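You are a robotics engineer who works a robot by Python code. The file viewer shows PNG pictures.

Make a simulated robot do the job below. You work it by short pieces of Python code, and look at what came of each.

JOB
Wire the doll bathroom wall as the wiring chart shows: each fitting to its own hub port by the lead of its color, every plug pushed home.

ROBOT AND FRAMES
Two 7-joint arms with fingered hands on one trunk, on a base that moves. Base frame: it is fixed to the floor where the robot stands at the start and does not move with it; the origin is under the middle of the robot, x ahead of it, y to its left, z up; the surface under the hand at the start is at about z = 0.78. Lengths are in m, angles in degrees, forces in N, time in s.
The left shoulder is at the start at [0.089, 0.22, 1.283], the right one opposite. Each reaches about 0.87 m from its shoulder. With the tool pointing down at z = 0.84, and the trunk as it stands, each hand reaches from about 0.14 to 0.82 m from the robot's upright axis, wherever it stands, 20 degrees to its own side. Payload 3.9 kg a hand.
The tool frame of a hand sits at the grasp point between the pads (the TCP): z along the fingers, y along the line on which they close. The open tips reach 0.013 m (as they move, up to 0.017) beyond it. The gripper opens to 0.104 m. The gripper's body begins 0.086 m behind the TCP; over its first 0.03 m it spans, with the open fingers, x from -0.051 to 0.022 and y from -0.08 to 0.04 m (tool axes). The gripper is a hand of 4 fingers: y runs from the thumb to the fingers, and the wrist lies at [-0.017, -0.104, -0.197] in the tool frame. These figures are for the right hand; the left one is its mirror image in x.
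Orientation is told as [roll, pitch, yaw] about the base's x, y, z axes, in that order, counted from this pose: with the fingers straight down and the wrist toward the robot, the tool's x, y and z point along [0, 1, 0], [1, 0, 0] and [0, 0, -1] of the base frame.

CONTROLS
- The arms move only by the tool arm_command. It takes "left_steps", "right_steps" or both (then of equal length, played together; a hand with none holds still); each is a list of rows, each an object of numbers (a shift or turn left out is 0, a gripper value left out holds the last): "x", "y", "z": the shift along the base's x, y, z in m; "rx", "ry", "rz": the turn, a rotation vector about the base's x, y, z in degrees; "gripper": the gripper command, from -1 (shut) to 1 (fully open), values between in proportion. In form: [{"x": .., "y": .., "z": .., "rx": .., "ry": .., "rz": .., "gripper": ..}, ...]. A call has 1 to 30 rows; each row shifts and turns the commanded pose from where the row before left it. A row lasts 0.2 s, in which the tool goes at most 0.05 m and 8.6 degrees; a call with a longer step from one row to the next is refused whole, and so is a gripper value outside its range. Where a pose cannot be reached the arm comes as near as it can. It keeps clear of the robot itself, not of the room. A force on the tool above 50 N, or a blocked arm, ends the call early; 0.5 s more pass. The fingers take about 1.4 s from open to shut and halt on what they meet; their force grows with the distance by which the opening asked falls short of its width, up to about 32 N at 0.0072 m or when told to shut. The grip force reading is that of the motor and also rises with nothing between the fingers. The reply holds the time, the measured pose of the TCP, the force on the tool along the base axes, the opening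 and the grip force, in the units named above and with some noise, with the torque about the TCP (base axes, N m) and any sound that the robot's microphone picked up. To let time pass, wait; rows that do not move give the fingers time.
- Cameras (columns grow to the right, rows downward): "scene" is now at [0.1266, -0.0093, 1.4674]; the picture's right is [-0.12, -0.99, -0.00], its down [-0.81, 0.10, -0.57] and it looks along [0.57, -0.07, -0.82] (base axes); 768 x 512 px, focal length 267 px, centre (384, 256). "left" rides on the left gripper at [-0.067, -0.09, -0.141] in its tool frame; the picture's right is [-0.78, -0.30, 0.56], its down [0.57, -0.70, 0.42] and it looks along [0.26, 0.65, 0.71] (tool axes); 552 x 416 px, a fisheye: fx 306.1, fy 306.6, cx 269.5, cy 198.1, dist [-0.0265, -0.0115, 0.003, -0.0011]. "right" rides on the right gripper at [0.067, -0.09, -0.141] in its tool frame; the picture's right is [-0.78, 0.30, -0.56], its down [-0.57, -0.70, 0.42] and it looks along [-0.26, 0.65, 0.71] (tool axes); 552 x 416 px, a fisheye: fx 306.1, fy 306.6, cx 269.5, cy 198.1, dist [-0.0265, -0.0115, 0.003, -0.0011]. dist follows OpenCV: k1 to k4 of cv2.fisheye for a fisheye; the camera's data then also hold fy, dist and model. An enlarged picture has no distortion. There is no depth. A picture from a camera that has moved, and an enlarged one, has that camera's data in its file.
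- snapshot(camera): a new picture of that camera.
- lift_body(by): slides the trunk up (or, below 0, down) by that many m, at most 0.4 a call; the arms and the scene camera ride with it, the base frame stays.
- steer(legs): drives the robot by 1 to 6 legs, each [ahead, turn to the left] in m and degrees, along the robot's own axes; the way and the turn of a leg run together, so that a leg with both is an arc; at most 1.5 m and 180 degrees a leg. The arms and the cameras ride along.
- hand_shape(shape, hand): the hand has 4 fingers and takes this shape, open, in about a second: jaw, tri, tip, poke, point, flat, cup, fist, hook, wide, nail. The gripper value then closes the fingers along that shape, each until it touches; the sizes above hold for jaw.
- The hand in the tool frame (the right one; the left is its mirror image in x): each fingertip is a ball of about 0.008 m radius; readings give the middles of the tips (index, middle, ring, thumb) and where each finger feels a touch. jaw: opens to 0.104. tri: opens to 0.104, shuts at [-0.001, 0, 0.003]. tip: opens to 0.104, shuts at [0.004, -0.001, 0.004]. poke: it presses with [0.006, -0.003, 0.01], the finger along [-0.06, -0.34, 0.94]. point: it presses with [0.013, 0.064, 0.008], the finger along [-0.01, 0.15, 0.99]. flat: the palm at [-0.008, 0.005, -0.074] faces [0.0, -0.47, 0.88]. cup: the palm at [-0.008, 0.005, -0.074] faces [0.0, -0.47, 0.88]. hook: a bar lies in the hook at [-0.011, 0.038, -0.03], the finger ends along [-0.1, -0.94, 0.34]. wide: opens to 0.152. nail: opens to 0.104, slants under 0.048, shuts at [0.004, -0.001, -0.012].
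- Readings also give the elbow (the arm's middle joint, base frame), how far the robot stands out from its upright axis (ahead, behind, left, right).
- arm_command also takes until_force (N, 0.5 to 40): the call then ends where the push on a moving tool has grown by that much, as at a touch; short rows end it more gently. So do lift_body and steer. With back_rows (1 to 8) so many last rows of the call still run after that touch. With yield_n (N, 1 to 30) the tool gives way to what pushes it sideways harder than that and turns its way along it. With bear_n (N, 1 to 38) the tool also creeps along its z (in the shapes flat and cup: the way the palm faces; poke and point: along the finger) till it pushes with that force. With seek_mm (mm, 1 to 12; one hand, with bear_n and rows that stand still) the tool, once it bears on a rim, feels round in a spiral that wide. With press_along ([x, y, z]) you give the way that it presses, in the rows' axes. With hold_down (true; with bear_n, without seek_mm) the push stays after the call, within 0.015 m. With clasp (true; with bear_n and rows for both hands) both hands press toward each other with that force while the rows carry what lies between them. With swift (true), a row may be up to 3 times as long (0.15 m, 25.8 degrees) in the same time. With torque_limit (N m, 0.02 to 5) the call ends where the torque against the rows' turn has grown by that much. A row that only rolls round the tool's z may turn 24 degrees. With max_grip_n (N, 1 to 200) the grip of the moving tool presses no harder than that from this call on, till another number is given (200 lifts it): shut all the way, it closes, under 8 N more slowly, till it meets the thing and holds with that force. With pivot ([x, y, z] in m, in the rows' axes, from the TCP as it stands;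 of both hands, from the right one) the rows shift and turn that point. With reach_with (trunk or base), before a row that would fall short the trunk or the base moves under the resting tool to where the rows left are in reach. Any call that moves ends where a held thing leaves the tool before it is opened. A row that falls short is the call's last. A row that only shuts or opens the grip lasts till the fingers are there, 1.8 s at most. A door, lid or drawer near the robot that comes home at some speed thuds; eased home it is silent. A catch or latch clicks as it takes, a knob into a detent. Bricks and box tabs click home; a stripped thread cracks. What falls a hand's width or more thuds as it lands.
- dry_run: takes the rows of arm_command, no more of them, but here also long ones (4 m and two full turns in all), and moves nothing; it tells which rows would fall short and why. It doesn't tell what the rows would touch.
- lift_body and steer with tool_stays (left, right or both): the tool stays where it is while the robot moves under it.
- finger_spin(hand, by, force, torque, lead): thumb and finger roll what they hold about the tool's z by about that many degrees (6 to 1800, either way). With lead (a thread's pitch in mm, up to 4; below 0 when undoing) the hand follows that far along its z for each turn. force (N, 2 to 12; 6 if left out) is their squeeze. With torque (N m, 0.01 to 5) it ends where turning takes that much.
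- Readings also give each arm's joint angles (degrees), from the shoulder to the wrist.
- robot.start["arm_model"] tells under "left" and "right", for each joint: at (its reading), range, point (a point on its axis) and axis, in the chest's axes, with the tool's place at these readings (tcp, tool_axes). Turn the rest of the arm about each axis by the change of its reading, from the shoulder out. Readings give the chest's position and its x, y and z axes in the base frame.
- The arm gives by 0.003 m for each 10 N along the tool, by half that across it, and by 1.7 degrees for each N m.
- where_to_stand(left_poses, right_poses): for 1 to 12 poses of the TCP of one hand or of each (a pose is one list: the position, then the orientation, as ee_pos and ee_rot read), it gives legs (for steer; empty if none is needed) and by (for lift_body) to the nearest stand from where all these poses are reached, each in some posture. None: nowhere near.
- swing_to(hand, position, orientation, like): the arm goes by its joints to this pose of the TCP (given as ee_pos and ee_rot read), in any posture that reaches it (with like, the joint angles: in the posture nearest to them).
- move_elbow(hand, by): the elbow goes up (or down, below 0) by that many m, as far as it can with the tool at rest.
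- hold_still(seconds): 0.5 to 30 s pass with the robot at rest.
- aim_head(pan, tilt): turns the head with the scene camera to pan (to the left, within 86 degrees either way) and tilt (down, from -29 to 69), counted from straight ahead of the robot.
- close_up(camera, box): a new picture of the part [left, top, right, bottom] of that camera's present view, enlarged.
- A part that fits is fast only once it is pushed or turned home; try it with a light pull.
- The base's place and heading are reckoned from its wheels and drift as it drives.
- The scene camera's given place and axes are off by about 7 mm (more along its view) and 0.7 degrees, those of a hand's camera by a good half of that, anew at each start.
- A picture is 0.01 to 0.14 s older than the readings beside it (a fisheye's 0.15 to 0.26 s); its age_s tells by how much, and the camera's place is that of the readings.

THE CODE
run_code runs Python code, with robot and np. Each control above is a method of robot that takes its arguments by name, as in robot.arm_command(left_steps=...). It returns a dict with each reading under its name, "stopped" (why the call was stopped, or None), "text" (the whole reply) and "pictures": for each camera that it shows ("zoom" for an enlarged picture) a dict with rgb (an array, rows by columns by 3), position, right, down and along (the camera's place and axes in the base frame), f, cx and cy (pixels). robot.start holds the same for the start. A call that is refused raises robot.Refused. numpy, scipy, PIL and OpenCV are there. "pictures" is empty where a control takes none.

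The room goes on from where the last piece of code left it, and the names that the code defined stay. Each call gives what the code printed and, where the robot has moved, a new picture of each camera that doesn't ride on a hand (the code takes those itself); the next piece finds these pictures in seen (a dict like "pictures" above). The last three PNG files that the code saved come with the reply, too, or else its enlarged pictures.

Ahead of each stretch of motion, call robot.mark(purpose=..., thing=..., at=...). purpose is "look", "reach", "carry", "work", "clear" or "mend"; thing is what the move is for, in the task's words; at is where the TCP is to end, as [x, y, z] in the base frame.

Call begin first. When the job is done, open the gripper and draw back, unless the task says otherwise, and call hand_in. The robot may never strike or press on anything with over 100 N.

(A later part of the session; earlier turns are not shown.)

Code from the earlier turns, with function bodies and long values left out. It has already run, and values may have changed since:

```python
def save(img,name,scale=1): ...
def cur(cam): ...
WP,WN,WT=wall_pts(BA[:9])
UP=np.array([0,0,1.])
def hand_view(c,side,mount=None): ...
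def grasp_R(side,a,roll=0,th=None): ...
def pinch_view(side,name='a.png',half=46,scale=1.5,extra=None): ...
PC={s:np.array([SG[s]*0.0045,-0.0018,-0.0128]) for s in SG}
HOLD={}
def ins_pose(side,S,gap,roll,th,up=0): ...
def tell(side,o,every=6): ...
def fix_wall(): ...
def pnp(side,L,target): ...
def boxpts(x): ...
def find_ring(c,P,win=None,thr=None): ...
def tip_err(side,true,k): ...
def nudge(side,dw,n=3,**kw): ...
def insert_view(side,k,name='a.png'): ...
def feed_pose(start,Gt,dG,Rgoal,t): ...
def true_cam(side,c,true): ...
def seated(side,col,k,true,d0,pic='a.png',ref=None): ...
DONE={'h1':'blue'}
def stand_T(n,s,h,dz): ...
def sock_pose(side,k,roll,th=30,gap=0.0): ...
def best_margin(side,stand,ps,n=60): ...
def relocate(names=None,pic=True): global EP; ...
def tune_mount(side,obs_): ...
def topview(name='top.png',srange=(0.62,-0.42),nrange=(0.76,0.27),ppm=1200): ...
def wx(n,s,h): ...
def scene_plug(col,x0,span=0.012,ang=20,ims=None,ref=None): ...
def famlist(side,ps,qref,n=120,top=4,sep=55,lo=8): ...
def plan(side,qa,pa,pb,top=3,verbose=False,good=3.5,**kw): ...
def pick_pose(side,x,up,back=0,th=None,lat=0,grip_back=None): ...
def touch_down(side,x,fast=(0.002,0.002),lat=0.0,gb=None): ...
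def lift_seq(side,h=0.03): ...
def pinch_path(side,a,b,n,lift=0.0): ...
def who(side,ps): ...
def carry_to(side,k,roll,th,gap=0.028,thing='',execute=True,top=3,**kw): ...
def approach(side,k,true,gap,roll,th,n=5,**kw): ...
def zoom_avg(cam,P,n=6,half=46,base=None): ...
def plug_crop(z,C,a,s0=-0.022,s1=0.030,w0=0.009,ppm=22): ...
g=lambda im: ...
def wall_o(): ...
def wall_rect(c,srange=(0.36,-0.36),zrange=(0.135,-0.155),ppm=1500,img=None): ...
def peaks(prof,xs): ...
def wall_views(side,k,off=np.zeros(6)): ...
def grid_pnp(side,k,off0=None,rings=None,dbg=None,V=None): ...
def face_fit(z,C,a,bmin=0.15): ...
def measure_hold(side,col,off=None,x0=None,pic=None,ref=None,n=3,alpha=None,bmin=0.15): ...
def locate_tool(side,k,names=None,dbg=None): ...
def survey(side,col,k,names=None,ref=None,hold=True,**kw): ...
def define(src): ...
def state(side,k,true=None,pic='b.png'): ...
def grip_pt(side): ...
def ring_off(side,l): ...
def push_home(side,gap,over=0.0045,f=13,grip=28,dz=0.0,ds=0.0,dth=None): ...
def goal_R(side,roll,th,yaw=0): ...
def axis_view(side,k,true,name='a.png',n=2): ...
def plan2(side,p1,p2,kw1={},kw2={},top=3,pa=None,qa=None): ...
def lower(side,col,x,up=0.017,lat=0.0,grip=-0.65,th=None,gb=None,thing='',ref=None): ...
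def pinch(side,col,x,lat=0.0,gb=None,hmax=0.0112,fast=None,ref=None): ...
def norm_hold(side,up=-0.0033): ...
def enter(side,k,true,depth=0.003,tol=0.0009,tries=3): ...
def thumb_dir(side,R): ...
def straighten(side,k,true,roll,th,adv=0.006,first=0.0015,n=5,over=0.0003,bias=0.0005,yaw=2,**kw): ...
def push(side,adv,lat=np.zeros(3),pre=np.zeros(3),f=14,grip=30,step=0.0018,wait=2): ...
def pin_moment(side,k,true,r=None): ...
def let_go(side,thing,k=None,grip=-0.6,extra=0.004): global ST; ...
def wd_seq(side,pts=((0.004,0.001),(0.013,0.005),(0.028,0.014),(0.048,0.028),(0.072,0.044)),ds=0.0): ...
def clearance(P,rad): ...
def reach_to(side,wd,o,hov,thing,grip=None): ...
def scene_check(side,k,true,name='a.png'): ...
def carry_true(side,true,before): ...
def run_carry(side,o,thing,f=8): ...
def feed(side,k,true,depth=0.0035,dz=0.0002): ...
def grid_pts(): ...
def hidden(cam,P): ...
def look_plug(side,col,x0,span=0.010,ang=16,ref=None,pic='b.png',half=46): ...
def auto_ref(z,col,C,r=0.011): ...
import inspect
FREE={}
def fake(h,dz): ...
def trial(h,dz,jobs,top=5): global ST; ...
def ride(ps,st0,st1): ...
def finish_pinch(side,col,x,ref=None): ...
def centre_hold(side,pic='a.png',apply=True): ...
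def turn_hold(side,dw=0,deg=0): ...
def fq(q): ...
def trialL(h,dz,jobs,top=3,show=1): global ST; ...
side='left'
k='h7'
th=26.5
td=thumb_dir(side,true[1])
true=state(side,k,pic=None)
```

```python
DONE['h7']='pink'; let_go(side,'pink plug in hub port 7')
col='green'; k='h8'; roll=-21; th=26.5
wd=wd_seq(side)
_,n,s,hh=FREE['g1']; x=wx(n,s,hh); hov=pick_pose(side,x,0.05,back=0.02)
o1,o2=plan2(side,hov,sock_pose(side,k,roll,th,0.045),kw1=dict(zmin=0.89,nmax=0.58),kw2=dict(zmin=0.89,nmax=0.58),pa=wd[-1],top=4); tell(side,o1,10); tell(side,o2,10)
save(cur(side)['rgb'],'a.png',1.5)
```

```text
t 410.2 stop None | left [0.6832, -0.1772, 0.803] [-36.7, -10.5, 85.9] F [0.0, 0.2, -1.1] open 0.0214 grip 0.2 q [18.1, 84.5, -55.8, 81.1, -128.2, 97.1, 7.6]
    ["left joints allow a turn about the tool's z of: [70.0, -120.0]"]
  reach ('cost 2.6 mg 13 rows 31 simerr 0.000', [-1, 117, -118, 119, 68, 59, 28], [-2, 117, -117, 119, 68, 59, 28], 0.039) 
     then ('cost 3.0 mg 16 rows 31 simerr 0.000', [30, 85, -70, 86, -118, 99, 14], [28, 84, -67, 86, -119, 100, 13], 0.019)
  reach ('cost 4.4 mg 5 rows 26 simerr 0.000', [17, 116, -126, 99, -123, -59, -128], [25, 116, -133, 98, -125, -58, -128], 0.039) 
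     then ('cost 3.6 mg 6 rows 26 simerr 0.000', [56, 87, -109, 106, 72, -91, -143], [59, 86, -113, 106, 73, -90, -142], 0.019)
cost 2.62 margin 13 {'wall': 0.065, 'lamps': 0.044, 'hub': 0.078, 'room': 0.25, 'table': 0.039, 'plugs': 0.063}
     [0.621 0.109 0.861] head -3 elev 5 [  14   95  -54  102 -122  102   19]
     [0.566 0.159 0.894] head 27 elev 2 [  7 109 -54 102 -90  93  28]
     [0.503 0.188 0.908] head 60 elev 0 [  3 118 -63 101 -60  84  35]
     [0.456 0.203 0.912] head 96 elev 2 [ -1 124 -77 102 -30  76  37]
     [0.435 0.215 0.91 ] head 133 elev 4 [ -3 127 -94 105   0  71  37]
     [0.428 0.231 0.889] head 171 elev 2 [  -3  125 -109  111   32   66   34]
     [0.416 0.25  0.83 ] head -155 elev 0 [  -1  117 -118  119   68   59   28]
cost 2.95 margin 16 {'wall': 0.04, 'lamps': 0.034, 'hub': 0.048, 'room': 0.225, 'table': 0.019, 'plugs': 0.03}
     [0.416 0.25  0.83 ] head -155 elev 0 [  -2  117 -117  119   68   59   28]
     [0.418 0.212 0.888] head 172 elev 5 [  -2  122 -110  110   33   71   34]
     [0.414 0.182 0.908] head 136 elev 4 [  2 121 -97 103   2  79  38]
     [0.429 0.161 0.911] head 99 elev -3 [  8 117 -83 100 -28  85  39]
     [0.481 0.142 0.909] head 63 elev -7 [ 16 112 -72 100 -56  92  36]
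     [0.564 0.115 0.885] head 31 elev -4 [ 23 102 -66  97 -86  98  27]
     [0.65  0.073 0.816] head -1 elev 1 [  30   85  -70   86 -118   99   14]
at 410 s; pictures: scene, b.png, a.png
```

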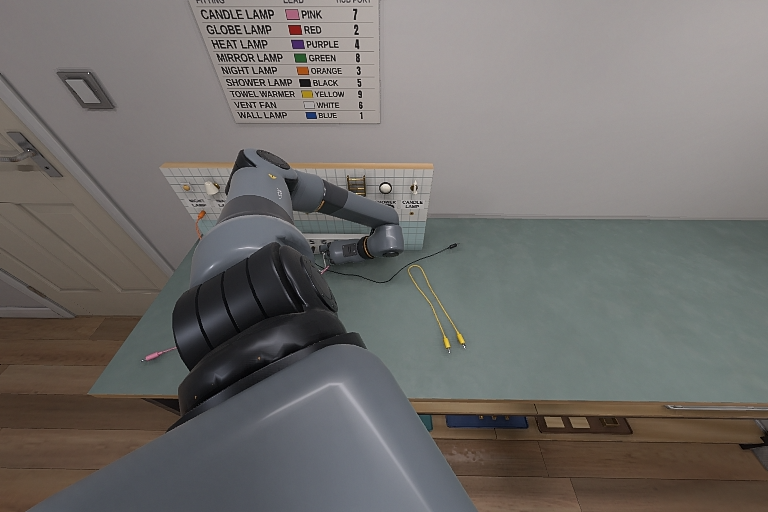

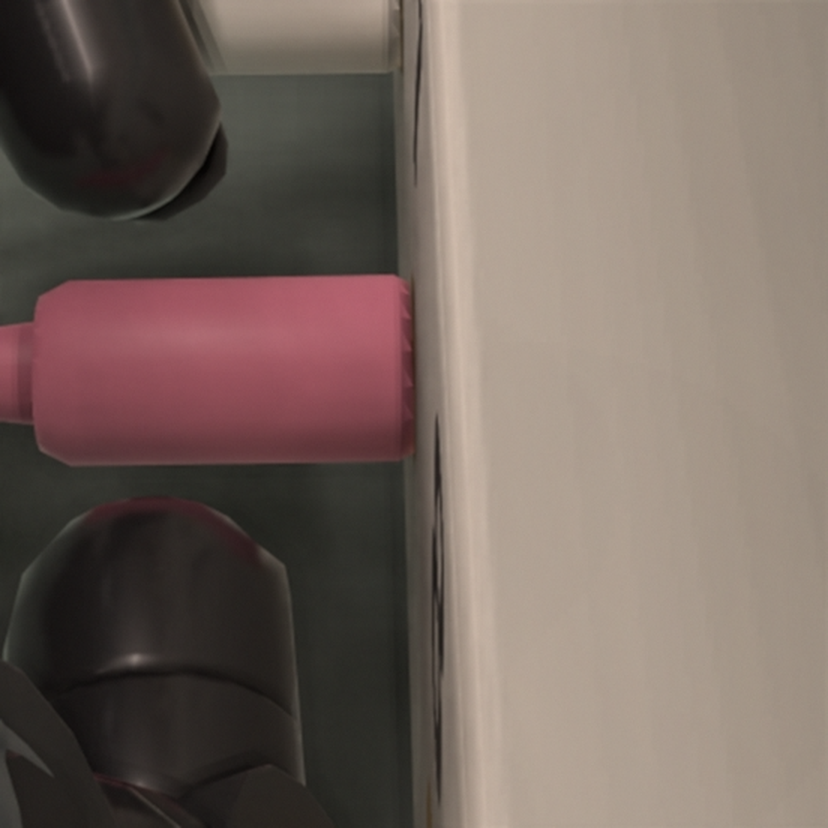

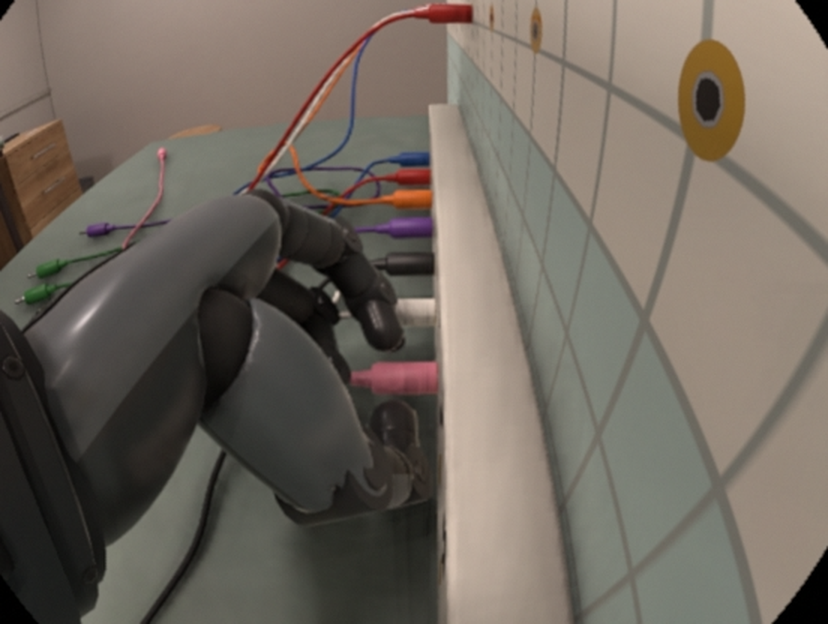

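```python
reach_to(side,wd,o1,hov,'green plug')
x,_,_=look_plug(side,col,x); save(cur(side)['rgb'],'a.png',1.5)
```

```text
every row is in reach
t 418.3 stop None | left [0.4808, 0.0602, 0.8146] [-24.0, 8.3, -67.0] F [0.4, 0.0, 0.3] open 0.0214 grip 0.1 q [0.0, 116.9, -118.2, 118.5, 67.1, 58.8, 29.1]
    ["left joints allow a turn about the tool's z of: [340.0, -50.0]"]
    off cmd mm [ 0.  -0.8 -2.1] deg [-0.03  0.27 -0.14]
plug [0.4546 0.0602] n,s [0.3918 0.2384] head -154.7 inl 1.0 sc 0.63 | pinch rel (fwd,left,up) mm [-26.9   0.1  49.4]
at 418 s; pictures: scene, b.png, a.png
```

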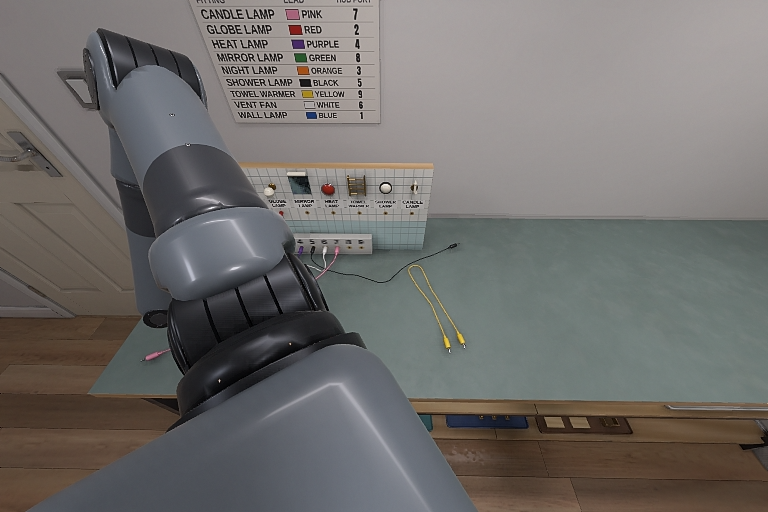

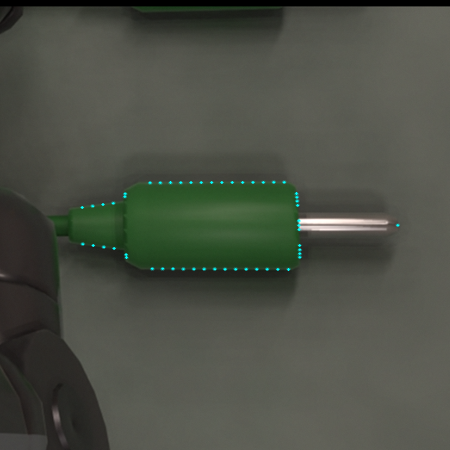

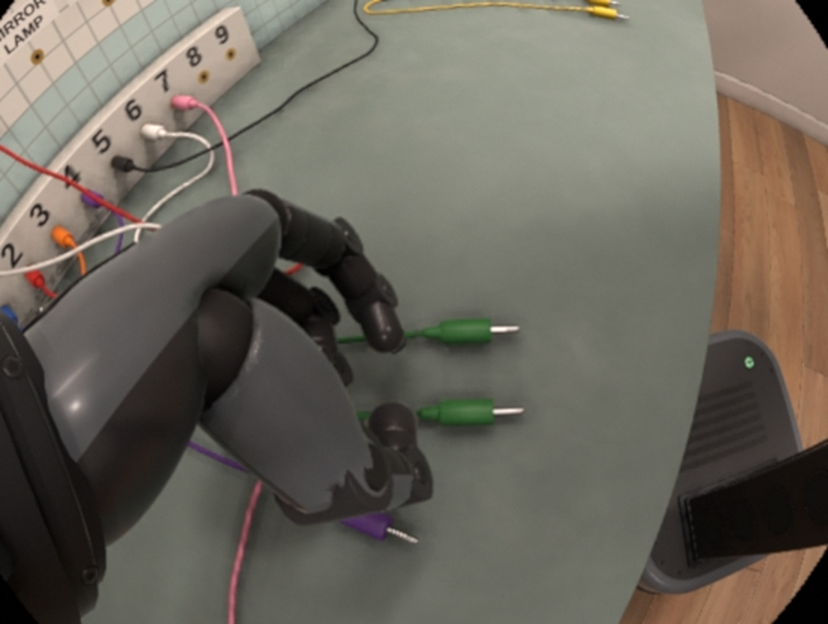

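```python
x,_,_=lower(side,col,x,up=0.019,lat=0.003,thing='green plug'); pinch_view(side,'a.png',half=60,scale=1.0)
```

```text
t 419.7 stop None | left [0.4609, 0.0626, 0.7854] [-23.4, 8.1, -66.7] F [0.4, 0.7, -0.5] open 0.0177 grip 0.0 q [0.2, 111.2, -118.5, 118.4, 73.2, 58.5, 22.6]
    ["left joints allow a turn about the tool's z of: [300.0, -60.0]"]
    off cmd mm [-0.5 -0.9 -0.9] deg [ 0.04 -0.03  0.22]
plug [0.4542 0.0606] n,s [0.3913 0.2386] head -155.0 inl 0.94 sc 0.58 | pinch rel (fwd,left,up) mm [-7.6 -3.2 19.4]
at 420 s; pictures: scene, b.png, a.png
```

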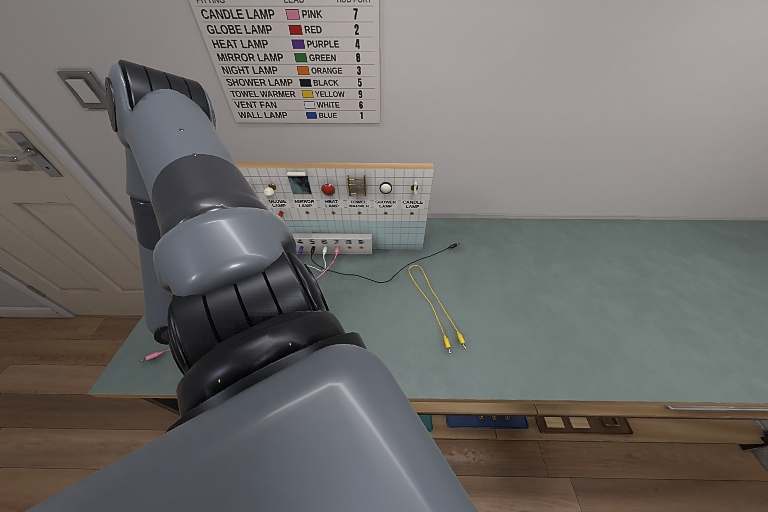

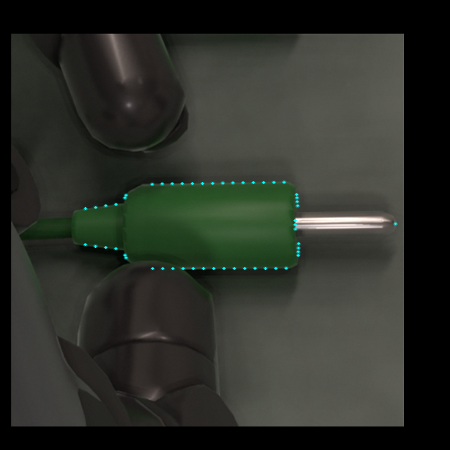

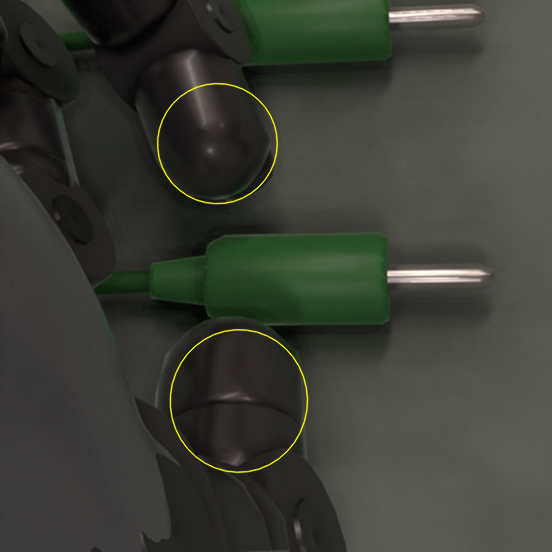

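```python
ok=pinch(side,col,x,lat=0.007,hmax=0.0118); print(ok)
if ok:
    norm_hold(side); o=carry_to(side,k,roll,th,thing='green plug to hub port 8',execute=False,top=3,zmin=0.87,nmax=0.58); print(o['ok'],len(o['all']))
```

```text
t 421.6 stop stopped in row 7 (left hand): the force on the tool changed by as much as was asked; the commanded pose now lies on the row's line, as far along as the tool got | left [0.4608, 0.0668, 0.7768] [-23.4, 8.0, -66.7] F [0.0, 0.2, 1.2] open 0.0178 grip 0.0 q [-0.2, 109.1, -118.5, 116.8, 74.2, 59.2, 22.0]
    ['left_touch: [[-0.0036, 0.019, -0.0043], -, -, -]', "left joints allow a turn about the tool's z of: [280.0, -60.0]", "stopped in row 7 (left hand): the force on the tool changed by as much as was asked; the commanded pose now lies on the row's line, as far along as the tool got"]
    off cmd mm [0. 0. 0.] deg [0. 0. 0.]
   pinch height mm 10.8 torque [-0.02, 0.01, 0.04]
t 423.4 stop None | left [0.4626, 0.0675, 0.7755] [-23.4, 8.0, -66.7] F [-0.2, -0.5, 4.5] open 0.0069 grip 5.0 q [-0.2, 108.8, -118.5, 116.4, 74.3, 59.3, 22.1]
    ['left_mean force: [0.3, -0.17, 3.89]', 'left_touch: [[-0.005, 0.0052, -0.0082], -, -, [-0.0033, -0.0073, -0.0102]]', 'right_mean force: [0.15, 0.24, -0.34]', "left joints allow a turn about the tool's z of: [280.0, -60.0]"]
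[[-0.0079, 0.0085, -0.0126], [0.0104, -0.0035, -0.0555], [0.0299, -0.0054, -0.0619], [-0.001, -0.0141, -0.0136]]
   pinch height mm 9.7
plug [0.4541 0.0682] n,s [0.3881 0.2455] head -150.7 inl 0.77 sc 0.58 | pinch rel (fwd,left,up) mm [-8.7 -0.1  9.7]
  plug centre from pinch (fwd,left,up) mm [ 8.7  0.7 -3.7] tilt 24.6 side 3.7
True
     ('cost 2.8 mg 17 rows 31 simerr 0.000', [33, 86, -73, 88, -119, 97, 12], [31, 86, -71, 88, -120, 98, 12], 0.018)
     ('cost 6.2 mg 6 rows 35 simerr 0.000', [23, 86, -71, 107, 60, -101, -149], [21, 86, -68, 107, 60, -102, -150], 0.018)
     ('cost 2.8 mg 17 rows 31 simerr 0.000', [33, 86, -73, 88, -119, 97, 12], [31, 86, -71, 88, -120, 98, 12], 0.018)
every row is in reach
cost 2.81 margin 17 {'wall': 0.045, 'lamps': 0.037, 'hub': 0.051, 'room': 0.23, 'table': 0.018, 'plugs': 0.029}
     [0.397 0.249 0.823] head -155 elev -0 [  -1  115 -119  121   70   60   24]
     [0.404 0.229 0.853] head -174 elev 2 [  -1  118 -116  115   48   65   28]
     [0.407 0.21  0.876] head 164 elev 4 [   0  120 -110  109   28   70   31]
     [0.411 0.195 0.886] head 142 elev 3 [   2  119 -103  103    9   74   34]
     [0.418 0.181 0.89 ] head 120 elev -0 [  6 118 -94 100 -10  78  35]
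     [0.433 0.17  0.89 ] head 98 elev -4 [ 10 116 -86  99 -28  81  36]
     [0.459 0.158 0.889] head 76 elev -8 [ 15 113 -79  98 -46  86  35]
     [0.499 0.145 0.886] head 55 elev -8 [ 20 109 -74  98 -64  91  32]
     [0.548 0.127 0.876] head 34 elev -6 [ 24 103 -71  97 -81  95  27]
     [0.6   0.103 0.849] head 15 elev -3 [  29   95  -70   93 -100   97   20]
     [0.65  0.072 0.815] head -4 elev 0 [  33   86  -73   88 -119   97   12]
True 37
at 423 s; pictures: scene, b.png, a.png
```

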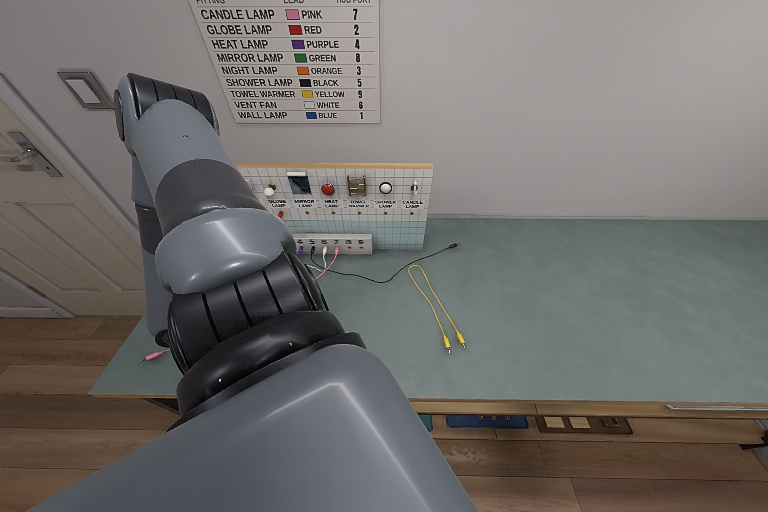

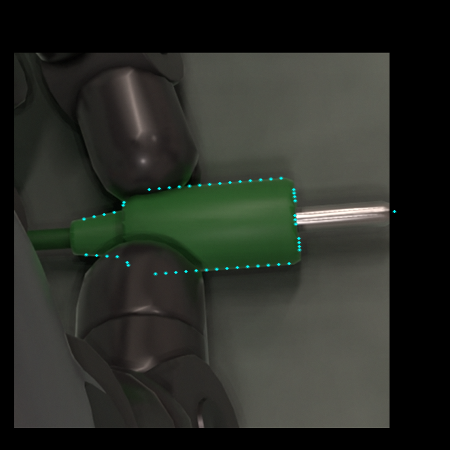

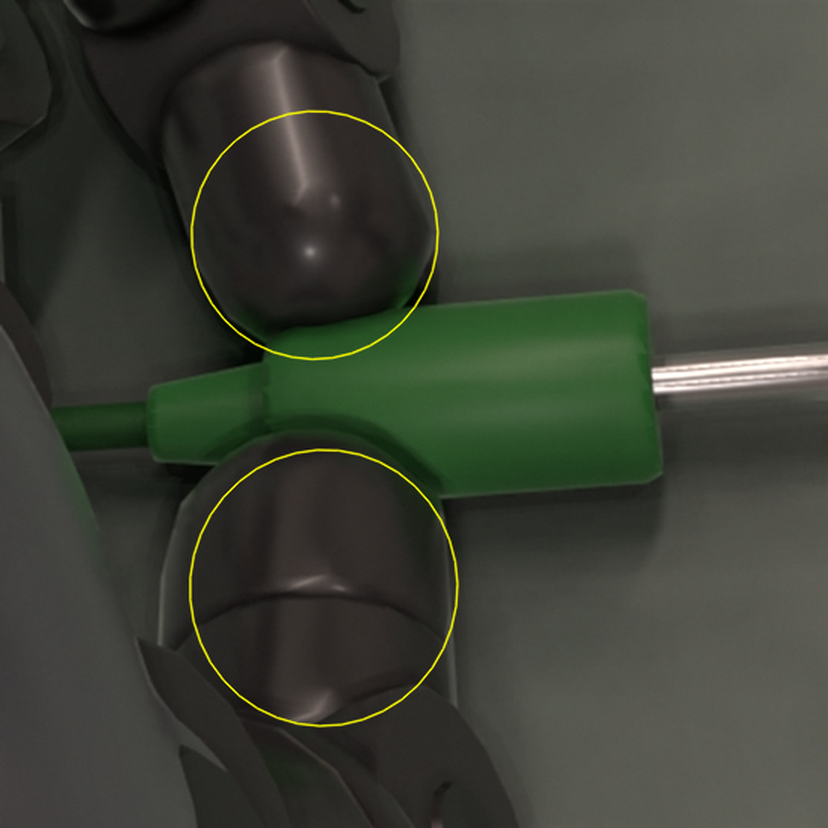

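```python
r=run_carry(side,o,'green plug to hub port 8')
save(cur(side)['rgb'],'b.png',1.5)
if not r['stopped']: true=survey(side,col,k)
```

```text
t 431.9 stop None | left [0.6273, -0.1918, 0.8015] [-31.5, -11.2, 84.0] F [0.4, -0.2, 0.3] open 0.0047 grip 3.7 q [30.4, 85.6, -70.5, 87.5, -119.7, 98.0, 11.6]
    ['left_touch: [[-0.0059, 0.0039, -0.0096], -, -, [-0.0019, -0.0069, -0.0097]]', "left joints allow a turn about the tool's z of: [80.0, -140.0]"]
    off cmd mm [ 0.6  0.1 -0.9] deg [-0.05  0.02 -0.03]
  grid pts 251 inliers 1.00 median 0.11 rings res mm [ 0.16  0.13  0.07 -0.07] off [-0.2 -0.7  0.7  0.2  0.8 -0.6]
  plug centre from pinch (fwd,left,up) mm [ 8.9  0.5 -4.1] tilt 23.3 side 2.5
  fit [0.54] coarse 0.58 face alpha 3.9 (np.float64(0.85), np.float64(0.57)) res mm side 0.04 {4: [-0.02, 0.02, 0.6, 0.6], 5: [-0.16]} prior [-0.3  0.2 -2.2]
  rings ['h8', 'h9'] tip - socket (n,s,z) mm [-27.64  -0.29  -0.21] axis yaw -2.2 elev 2.6 camera [ -40. -111.  124.]
at 432 s; pictures: scene, b.png, survey.png
```

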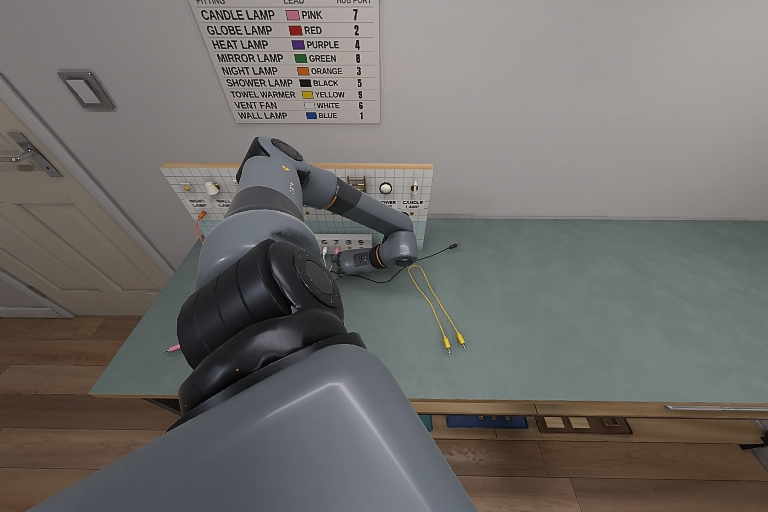

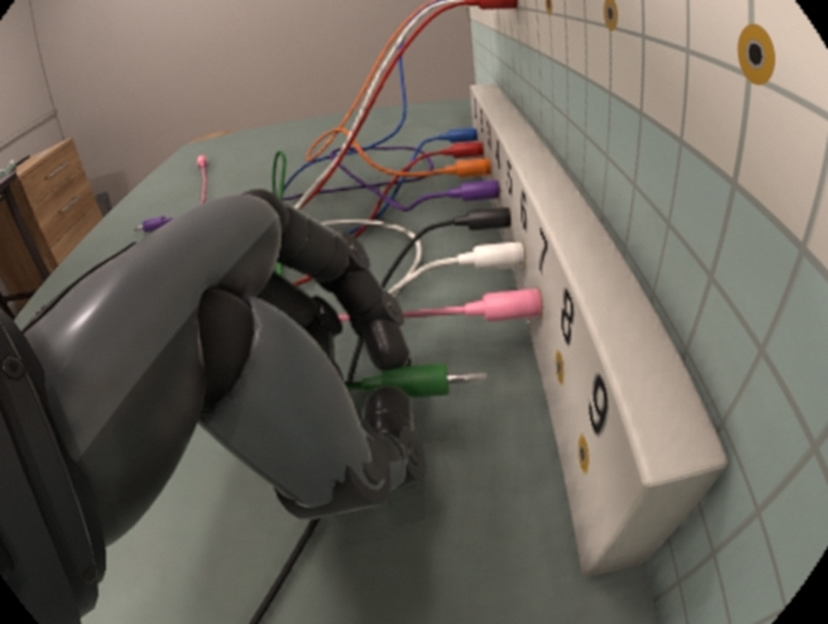

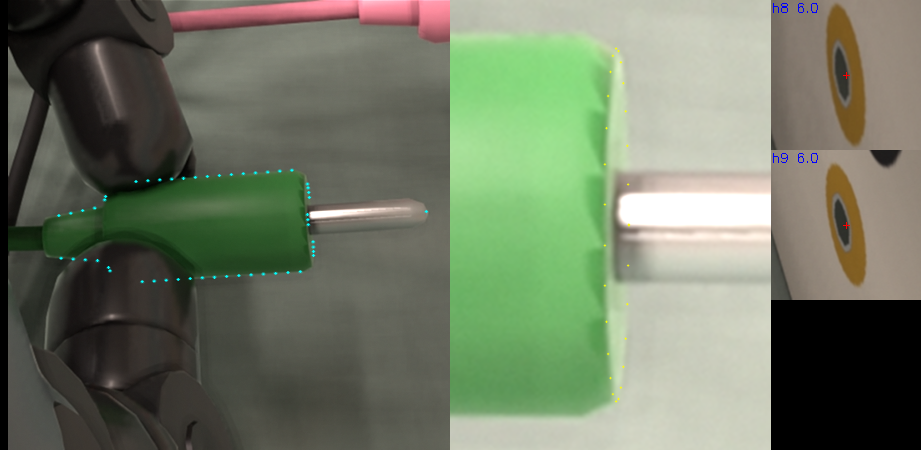

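```python
def fix_depth(side,up=-0.0033):
    H=HOLD[side]; G=grasp_R(side,[1,0,0]); v=H['C']-hand_view(cur(side),side)['position']; v/=np.linalg.norm(v)
    at=H['C']+H['a']*((PC[side]-H['C'])@H['a'])-PC[side]; d=v*(up-(G@at)[2])/(G@v)[2]; H['C']=H['C']+d; H['tip']=H['tip']+d; print('  at pinch (fwd,left,up)',(G@(at+d)*1000).round(2),'moved %.2f'%(d@v*1000))
fix_depth(side)
robot.mark(purpose='carry',thing='green plug to hub port 8',at=[float(v) for v in ins_pose(side,WP[k],0.0035,roll,th)[0]])
approach(side,k,true,0.0035,roll,th,n=6,until_force=2.5)
true=survey(side,col,k); fix_depth(side); print(tip_err(side,true,k)*1000); insert_view(side,k,'b.png')
```

```text
at pinch (fwd,left,up) [ 0.22 -0.17 -3.3 ] moved -0.85
t 433.9 stop None | left [0.6493, -0.2012, 0.7991] [-32.0, -11.0, 85.2] F [-0.1, -0.2, -0.4] open 0.0047 grip 4.0 q [31.3, 83.7, -70.1, 81.6, -120.1, 97.4, 8.5]
    ['left_touch: [[-0.0063, 0.0043, -0.0097], -, -, [-0.0019, -0.0073, -0.0107]]', "left joints allow a turn about the tool's z of: [80.0, -140.0]"]
    off cmd mm [ 0.4  0.2 -2.6] deg [-0.23 -0.1   0.05]
  grid pts 264 inliers 1.00 median 0.13 rings res mm [ 0.14 -0.03  0.16 -0.09] off [-2.  -1.4  1.1  0.3 -0.6  1.2]
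  plug centre from pinch (fwd,left,up) mm [ 9.   0.3 -3.7] tilt 23.3 side 2.4
  fit [0.56] coarse 0.61 face alpha 3.9 (np.float64(0.84), np.float64(0.64)) res mm side 0.02 {4: [0.0, 0.02, 0.6, 0.6], 5: [-0.11]} prior [-0.2  0.4 -1.3]
  rings ['h8', 'h9'] tip - socket (n,s,z) mm [-5.47 -0.3  -1.27] axis yaw -1.1 elev 3.0 camera [ -17. -111.  123.]
  at pinch (fwd,left,up) [ 0.17 -0.21 -3.3 ] moved -0.45
[-5.4279 -0.5953 -0.9379]
at 434 s; pictures: scene, survey.png, b.png
```

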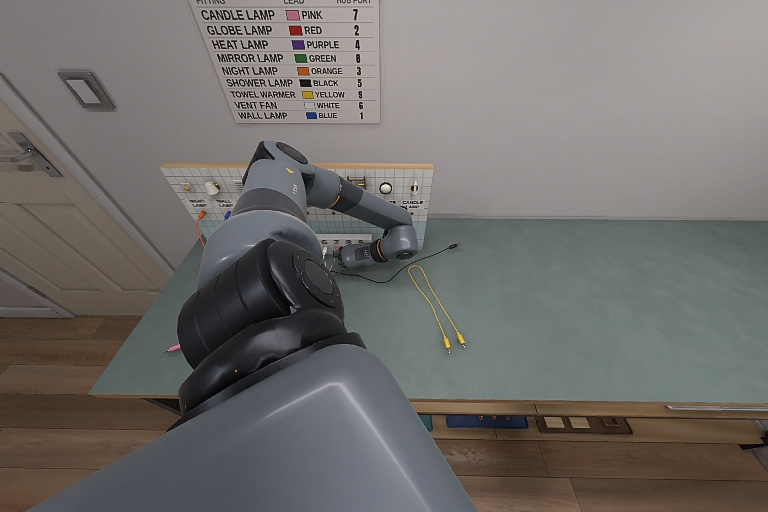

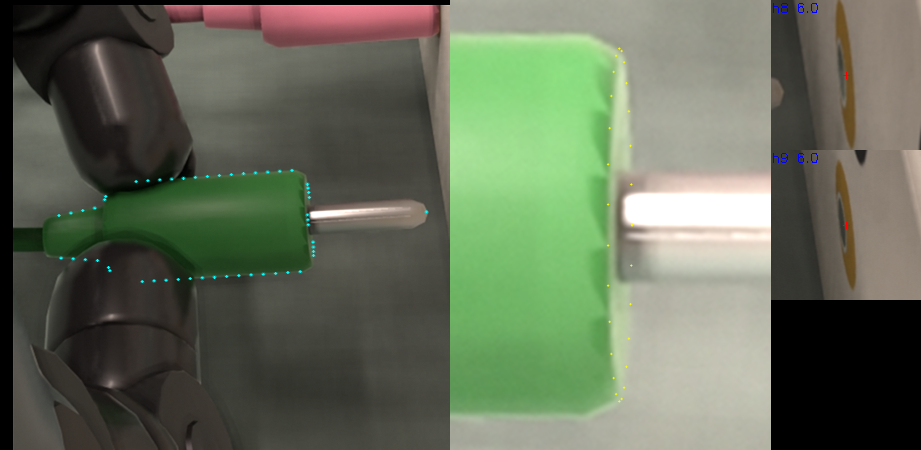

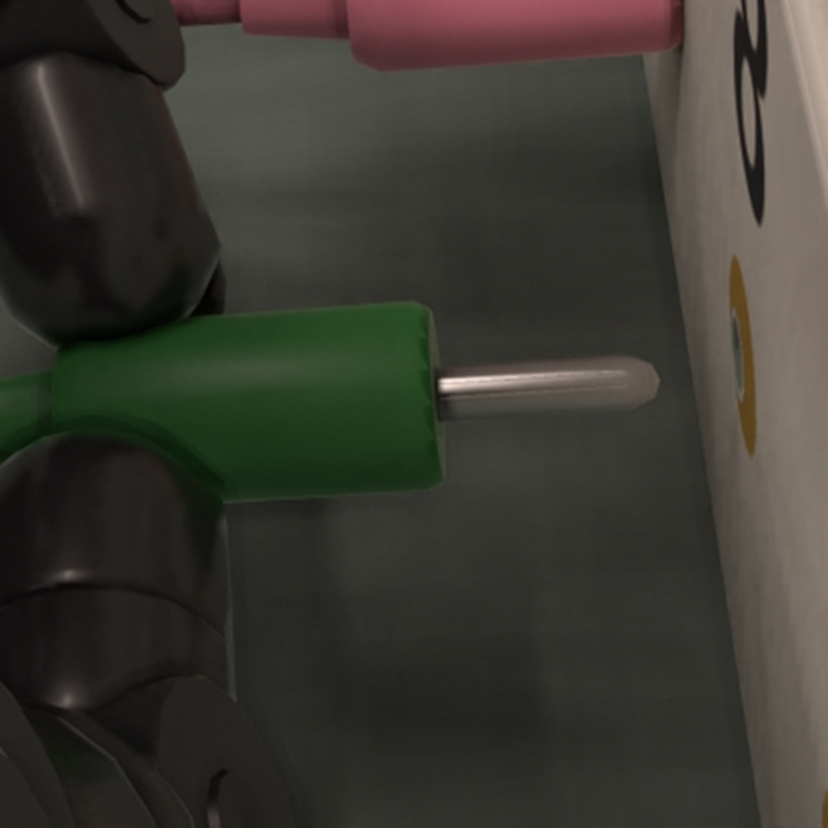

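```python
robot.mark(purpose='work',thing='green plug into hub port 8',at=[float(v) for v in ins_pose(side,WP[k],-0.014,roll,th+5)[0]])
feed(side,k,true,depth=0.003)
true=state(side,k,pic=None); axis_view(side,k,true)
```

```text
t 435.6 stop None | left [0.6546, -0.2049, 0.8017] [-32.0, -11.0, 85.2] F [-1.9, 0.1, 0.2] open 0.0048 grip 3.9 q [31.6, 83.7, -70.0, 80.4, -120.2, 97.1, 7.3]
    ['left_touch: [[-0.0045, 0.0044, -0.0097], -, -, [-0.0023, -0.0072, -0.0096]]', "left joints allow a turn about the tool's z of: [90.0, -140.0]"]
    off cmd mm [-2.2 -0.7 -1.2] deg [-0.23 -0.1   0.05]
  grid pts 232 inliers 1.00 median 0.14 rings res mm [ 0.17 -0.21] off [-0.4 -0.3  0.9 -0.3 -0.5  0.6]
  free-hold tip [ 2.23 -0.33  1.09] grip point [-32.58   0.37  -0.78] F(n,s,z) [-1.8 -0.7  0.2] [(6, 1, 'plugs'), (14, 9, 'wall'), (18, 3, 'table')]
  index, thumb [array([-33.2,   9.6,   6. ]), array([-33.4, -12.2,  -2. ])]
at 436 s; pictures: scene, a.png
```

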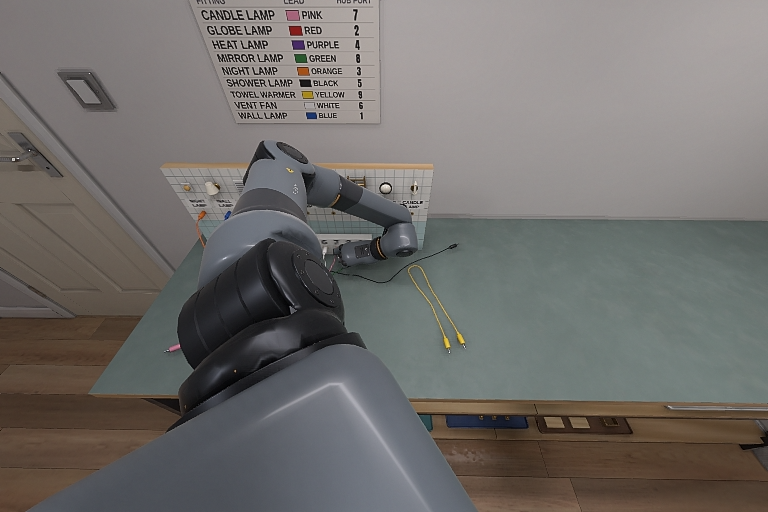

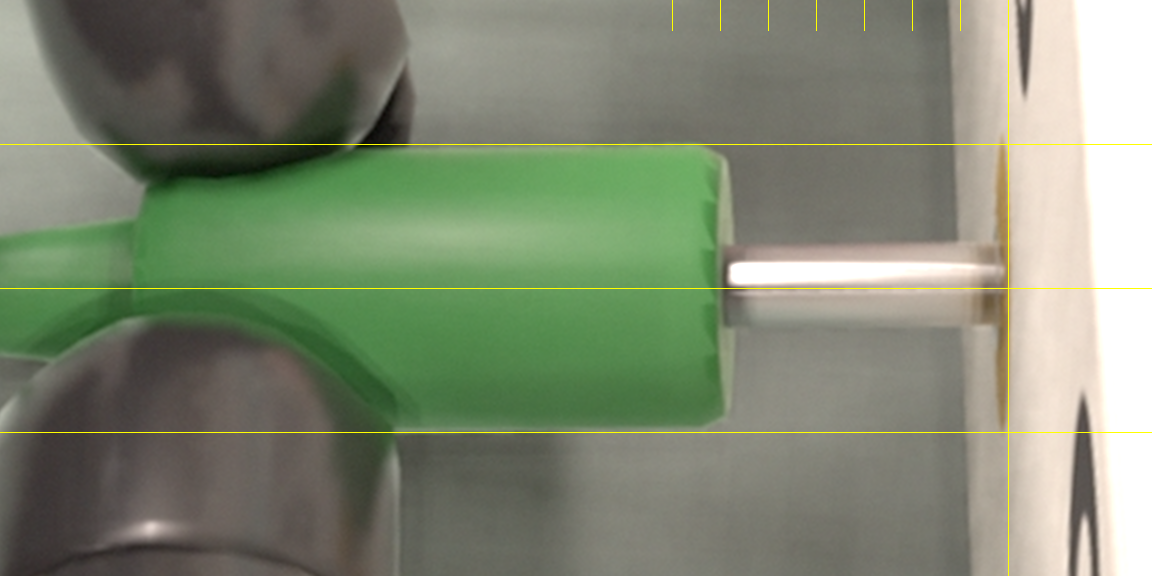

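```python
straighten(side,k,true,-21,th+3.5,adv=0.004,first=0.001,n=4,over=0.0001,bias=0.0005,yaw=0,until_force=6.5)
true=state(side,k,pic=None); axis_view(side,k,true); pin_moment(side,k,true)
```

```text
t 437.1 stop None | left [0.6572, -0.2058, 0.8023] [-35.2, -10.0, 84.6] F [-3.0, 0.7, 0.1] open 0.0046 grip 7.9 q [31.6, 83.7, -70.5, 81.7, -122.8, 96.7, 10.3]
    ['left_touch: [[-0.0053, 0.0042, -0.0093], -, -, [-0.0032, -0.0071, -0.0083]]', "left joints allow a turn about the tool's z of: [80.0, -130.0]"]
    off cmd mm [-3.5  1.1 -1.3] deg [-0.16 -0.21  0.12]
  grid pts 283 inliers 0.99 median 0.15 rings res mm [ 0.17  0.06  0.19 -0.04] off [ 0.4 -1.   0.5  0.7 -1.7 -1.8]
  free-hold tip [ 5.82 -1.53  3.79] grip point [-28.81  -0.1   -0.03] F(n,s,z) [-3.  -0.6  0.1] [(4, 1, 'plugs'), (17, 3, 'hub'), (20, 9, 'wall')]
  index, thumb [array([-29.5,  10.5,   6.1]), array([-30.6, -11.5,  -1. ])]
  F [-3.  -0.6  0.1] moment on pin (n,s,z) [-0.002  0.     0.03 ] -> shift ds -1.2 dz 0.0 mm
at 437 s; pictures: scene, a.png
```

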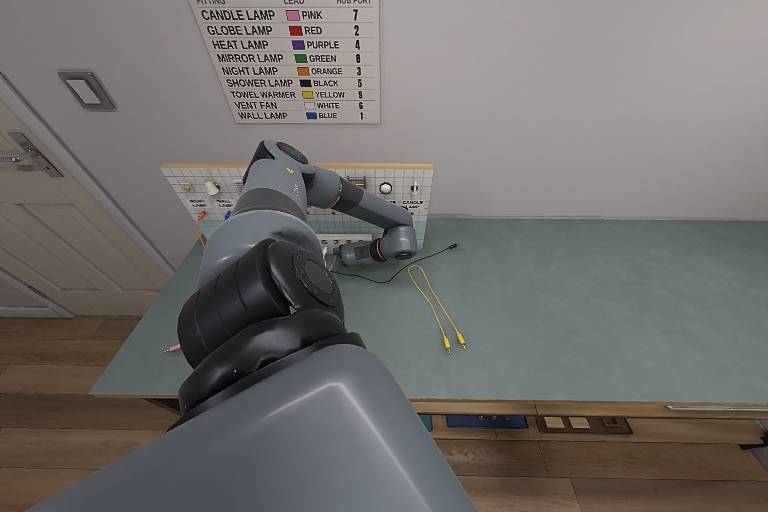

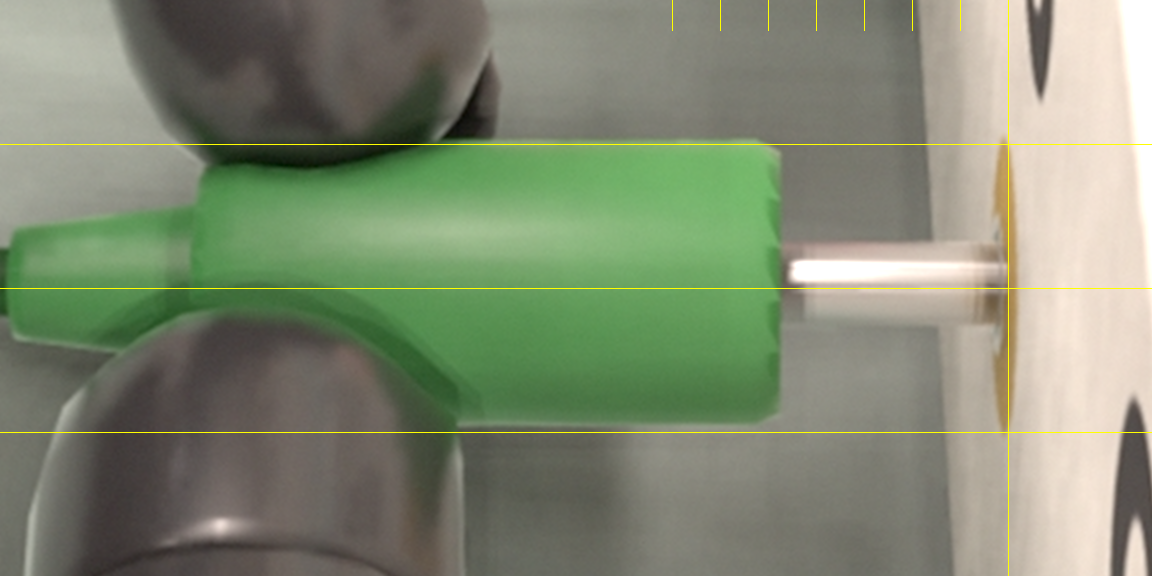

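```python
td=thumb_dir(side,true[1])
r=push(side,0.0095,lat=td*0.0024,pre=td*0.0009,grip=21,f=11)
true=state(side,k,pic=None); axis_view(side,k,true); pin_moment(side,k,true)
```

```text
t 439.1 stop None | left [0.6639, -0.2095, 0.802] [-35.3, -10.2, 84.8] F [-7.2, 6.7, 0.9] open 0.0031 grip 21.1 q [32.1, 82.6, -70.4, 79.3, -123.0, 96.7, 9.0]
    ['left_touch: [[-0.0057, 0.0036, -0.0079], -, -, [-0.0019, -0.0067, -0.0075]]', "left joints allow a turn about the tool's z of: [80.0, -140.0]"]
    off cmd mm [-4.2  4.  -0.5] deg [ 0.03 -0.33  0.3 ]
  torque [-0.07, -0.06, 0.02]
  grid pts 241 inliers 0.99 median 0.13 rings res mm [] off [-1.5 -1.4  0.8  0.2 -0.5 -0.4]
  free-hold tip [11.96 -2.91  3.28] grip point [-22.67  -1.59  -0.53] F(n,s,z) [-9.3  3.2  0.9] [(3, 1, 'plugs'), (11, 3, 'hub'), (14, 9, 'wall')]
  index, thumb [array([-22.8,   9.1,   5.2]), array([-24.5, -11.9,  -1.8])]
  F [-9.3  3.2  0.9] moment on pin (n,s,z) [-0.006  0.031 -0.037] -> shift ds 1.5 dz 0.9 mm
at 439 s; pictures: scene, a.png
```

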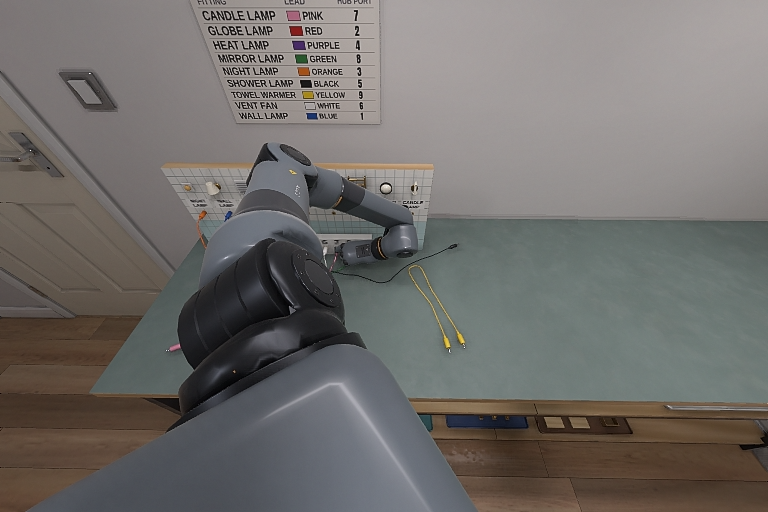

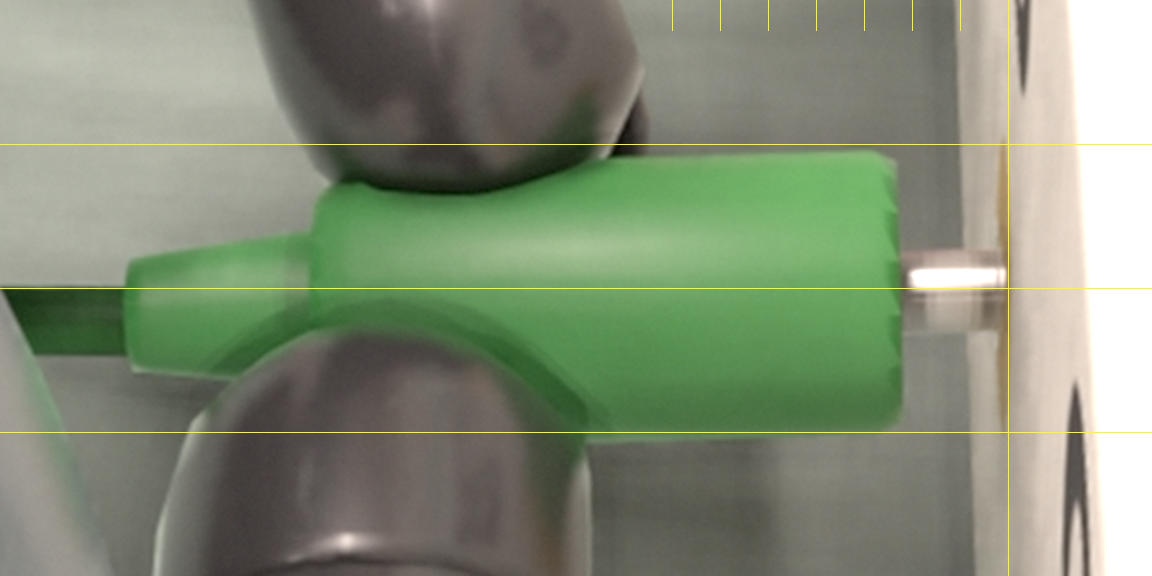

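```python
r=push(side,0.008,lat=td*0.0007,pre=-td*0.0009+UP*0.0003,grip=21,f=9,wait=1)
insert_view(side,k,'b.png')
```

```text
t 440.6 stop None | left [0.6681, -0.2121, 0.803] [-35.1, -10.2, 84.9] F [-14.1, 8.9, -0.4] open 0.0033 grip 21.3 q [32.4, 82.3, -70.4, 78.0, -123.1, 96.3, 7.9]
    ['left_touch: [[-0.0062, 0.0044, -0.0082], -, -, [-0.0012, -0.0055, -0.0081]]', "left joints allow a turn about the tool's z of: [80.0, -140.0]", 'heard: snap']
    off cmd mm [-7.4  4.5  0.2] deg [ 0.05 -0.13  0.43]
  torque [-0.08, -0.1, -0.01]
at 441 s; pictures: scene, b.png
```

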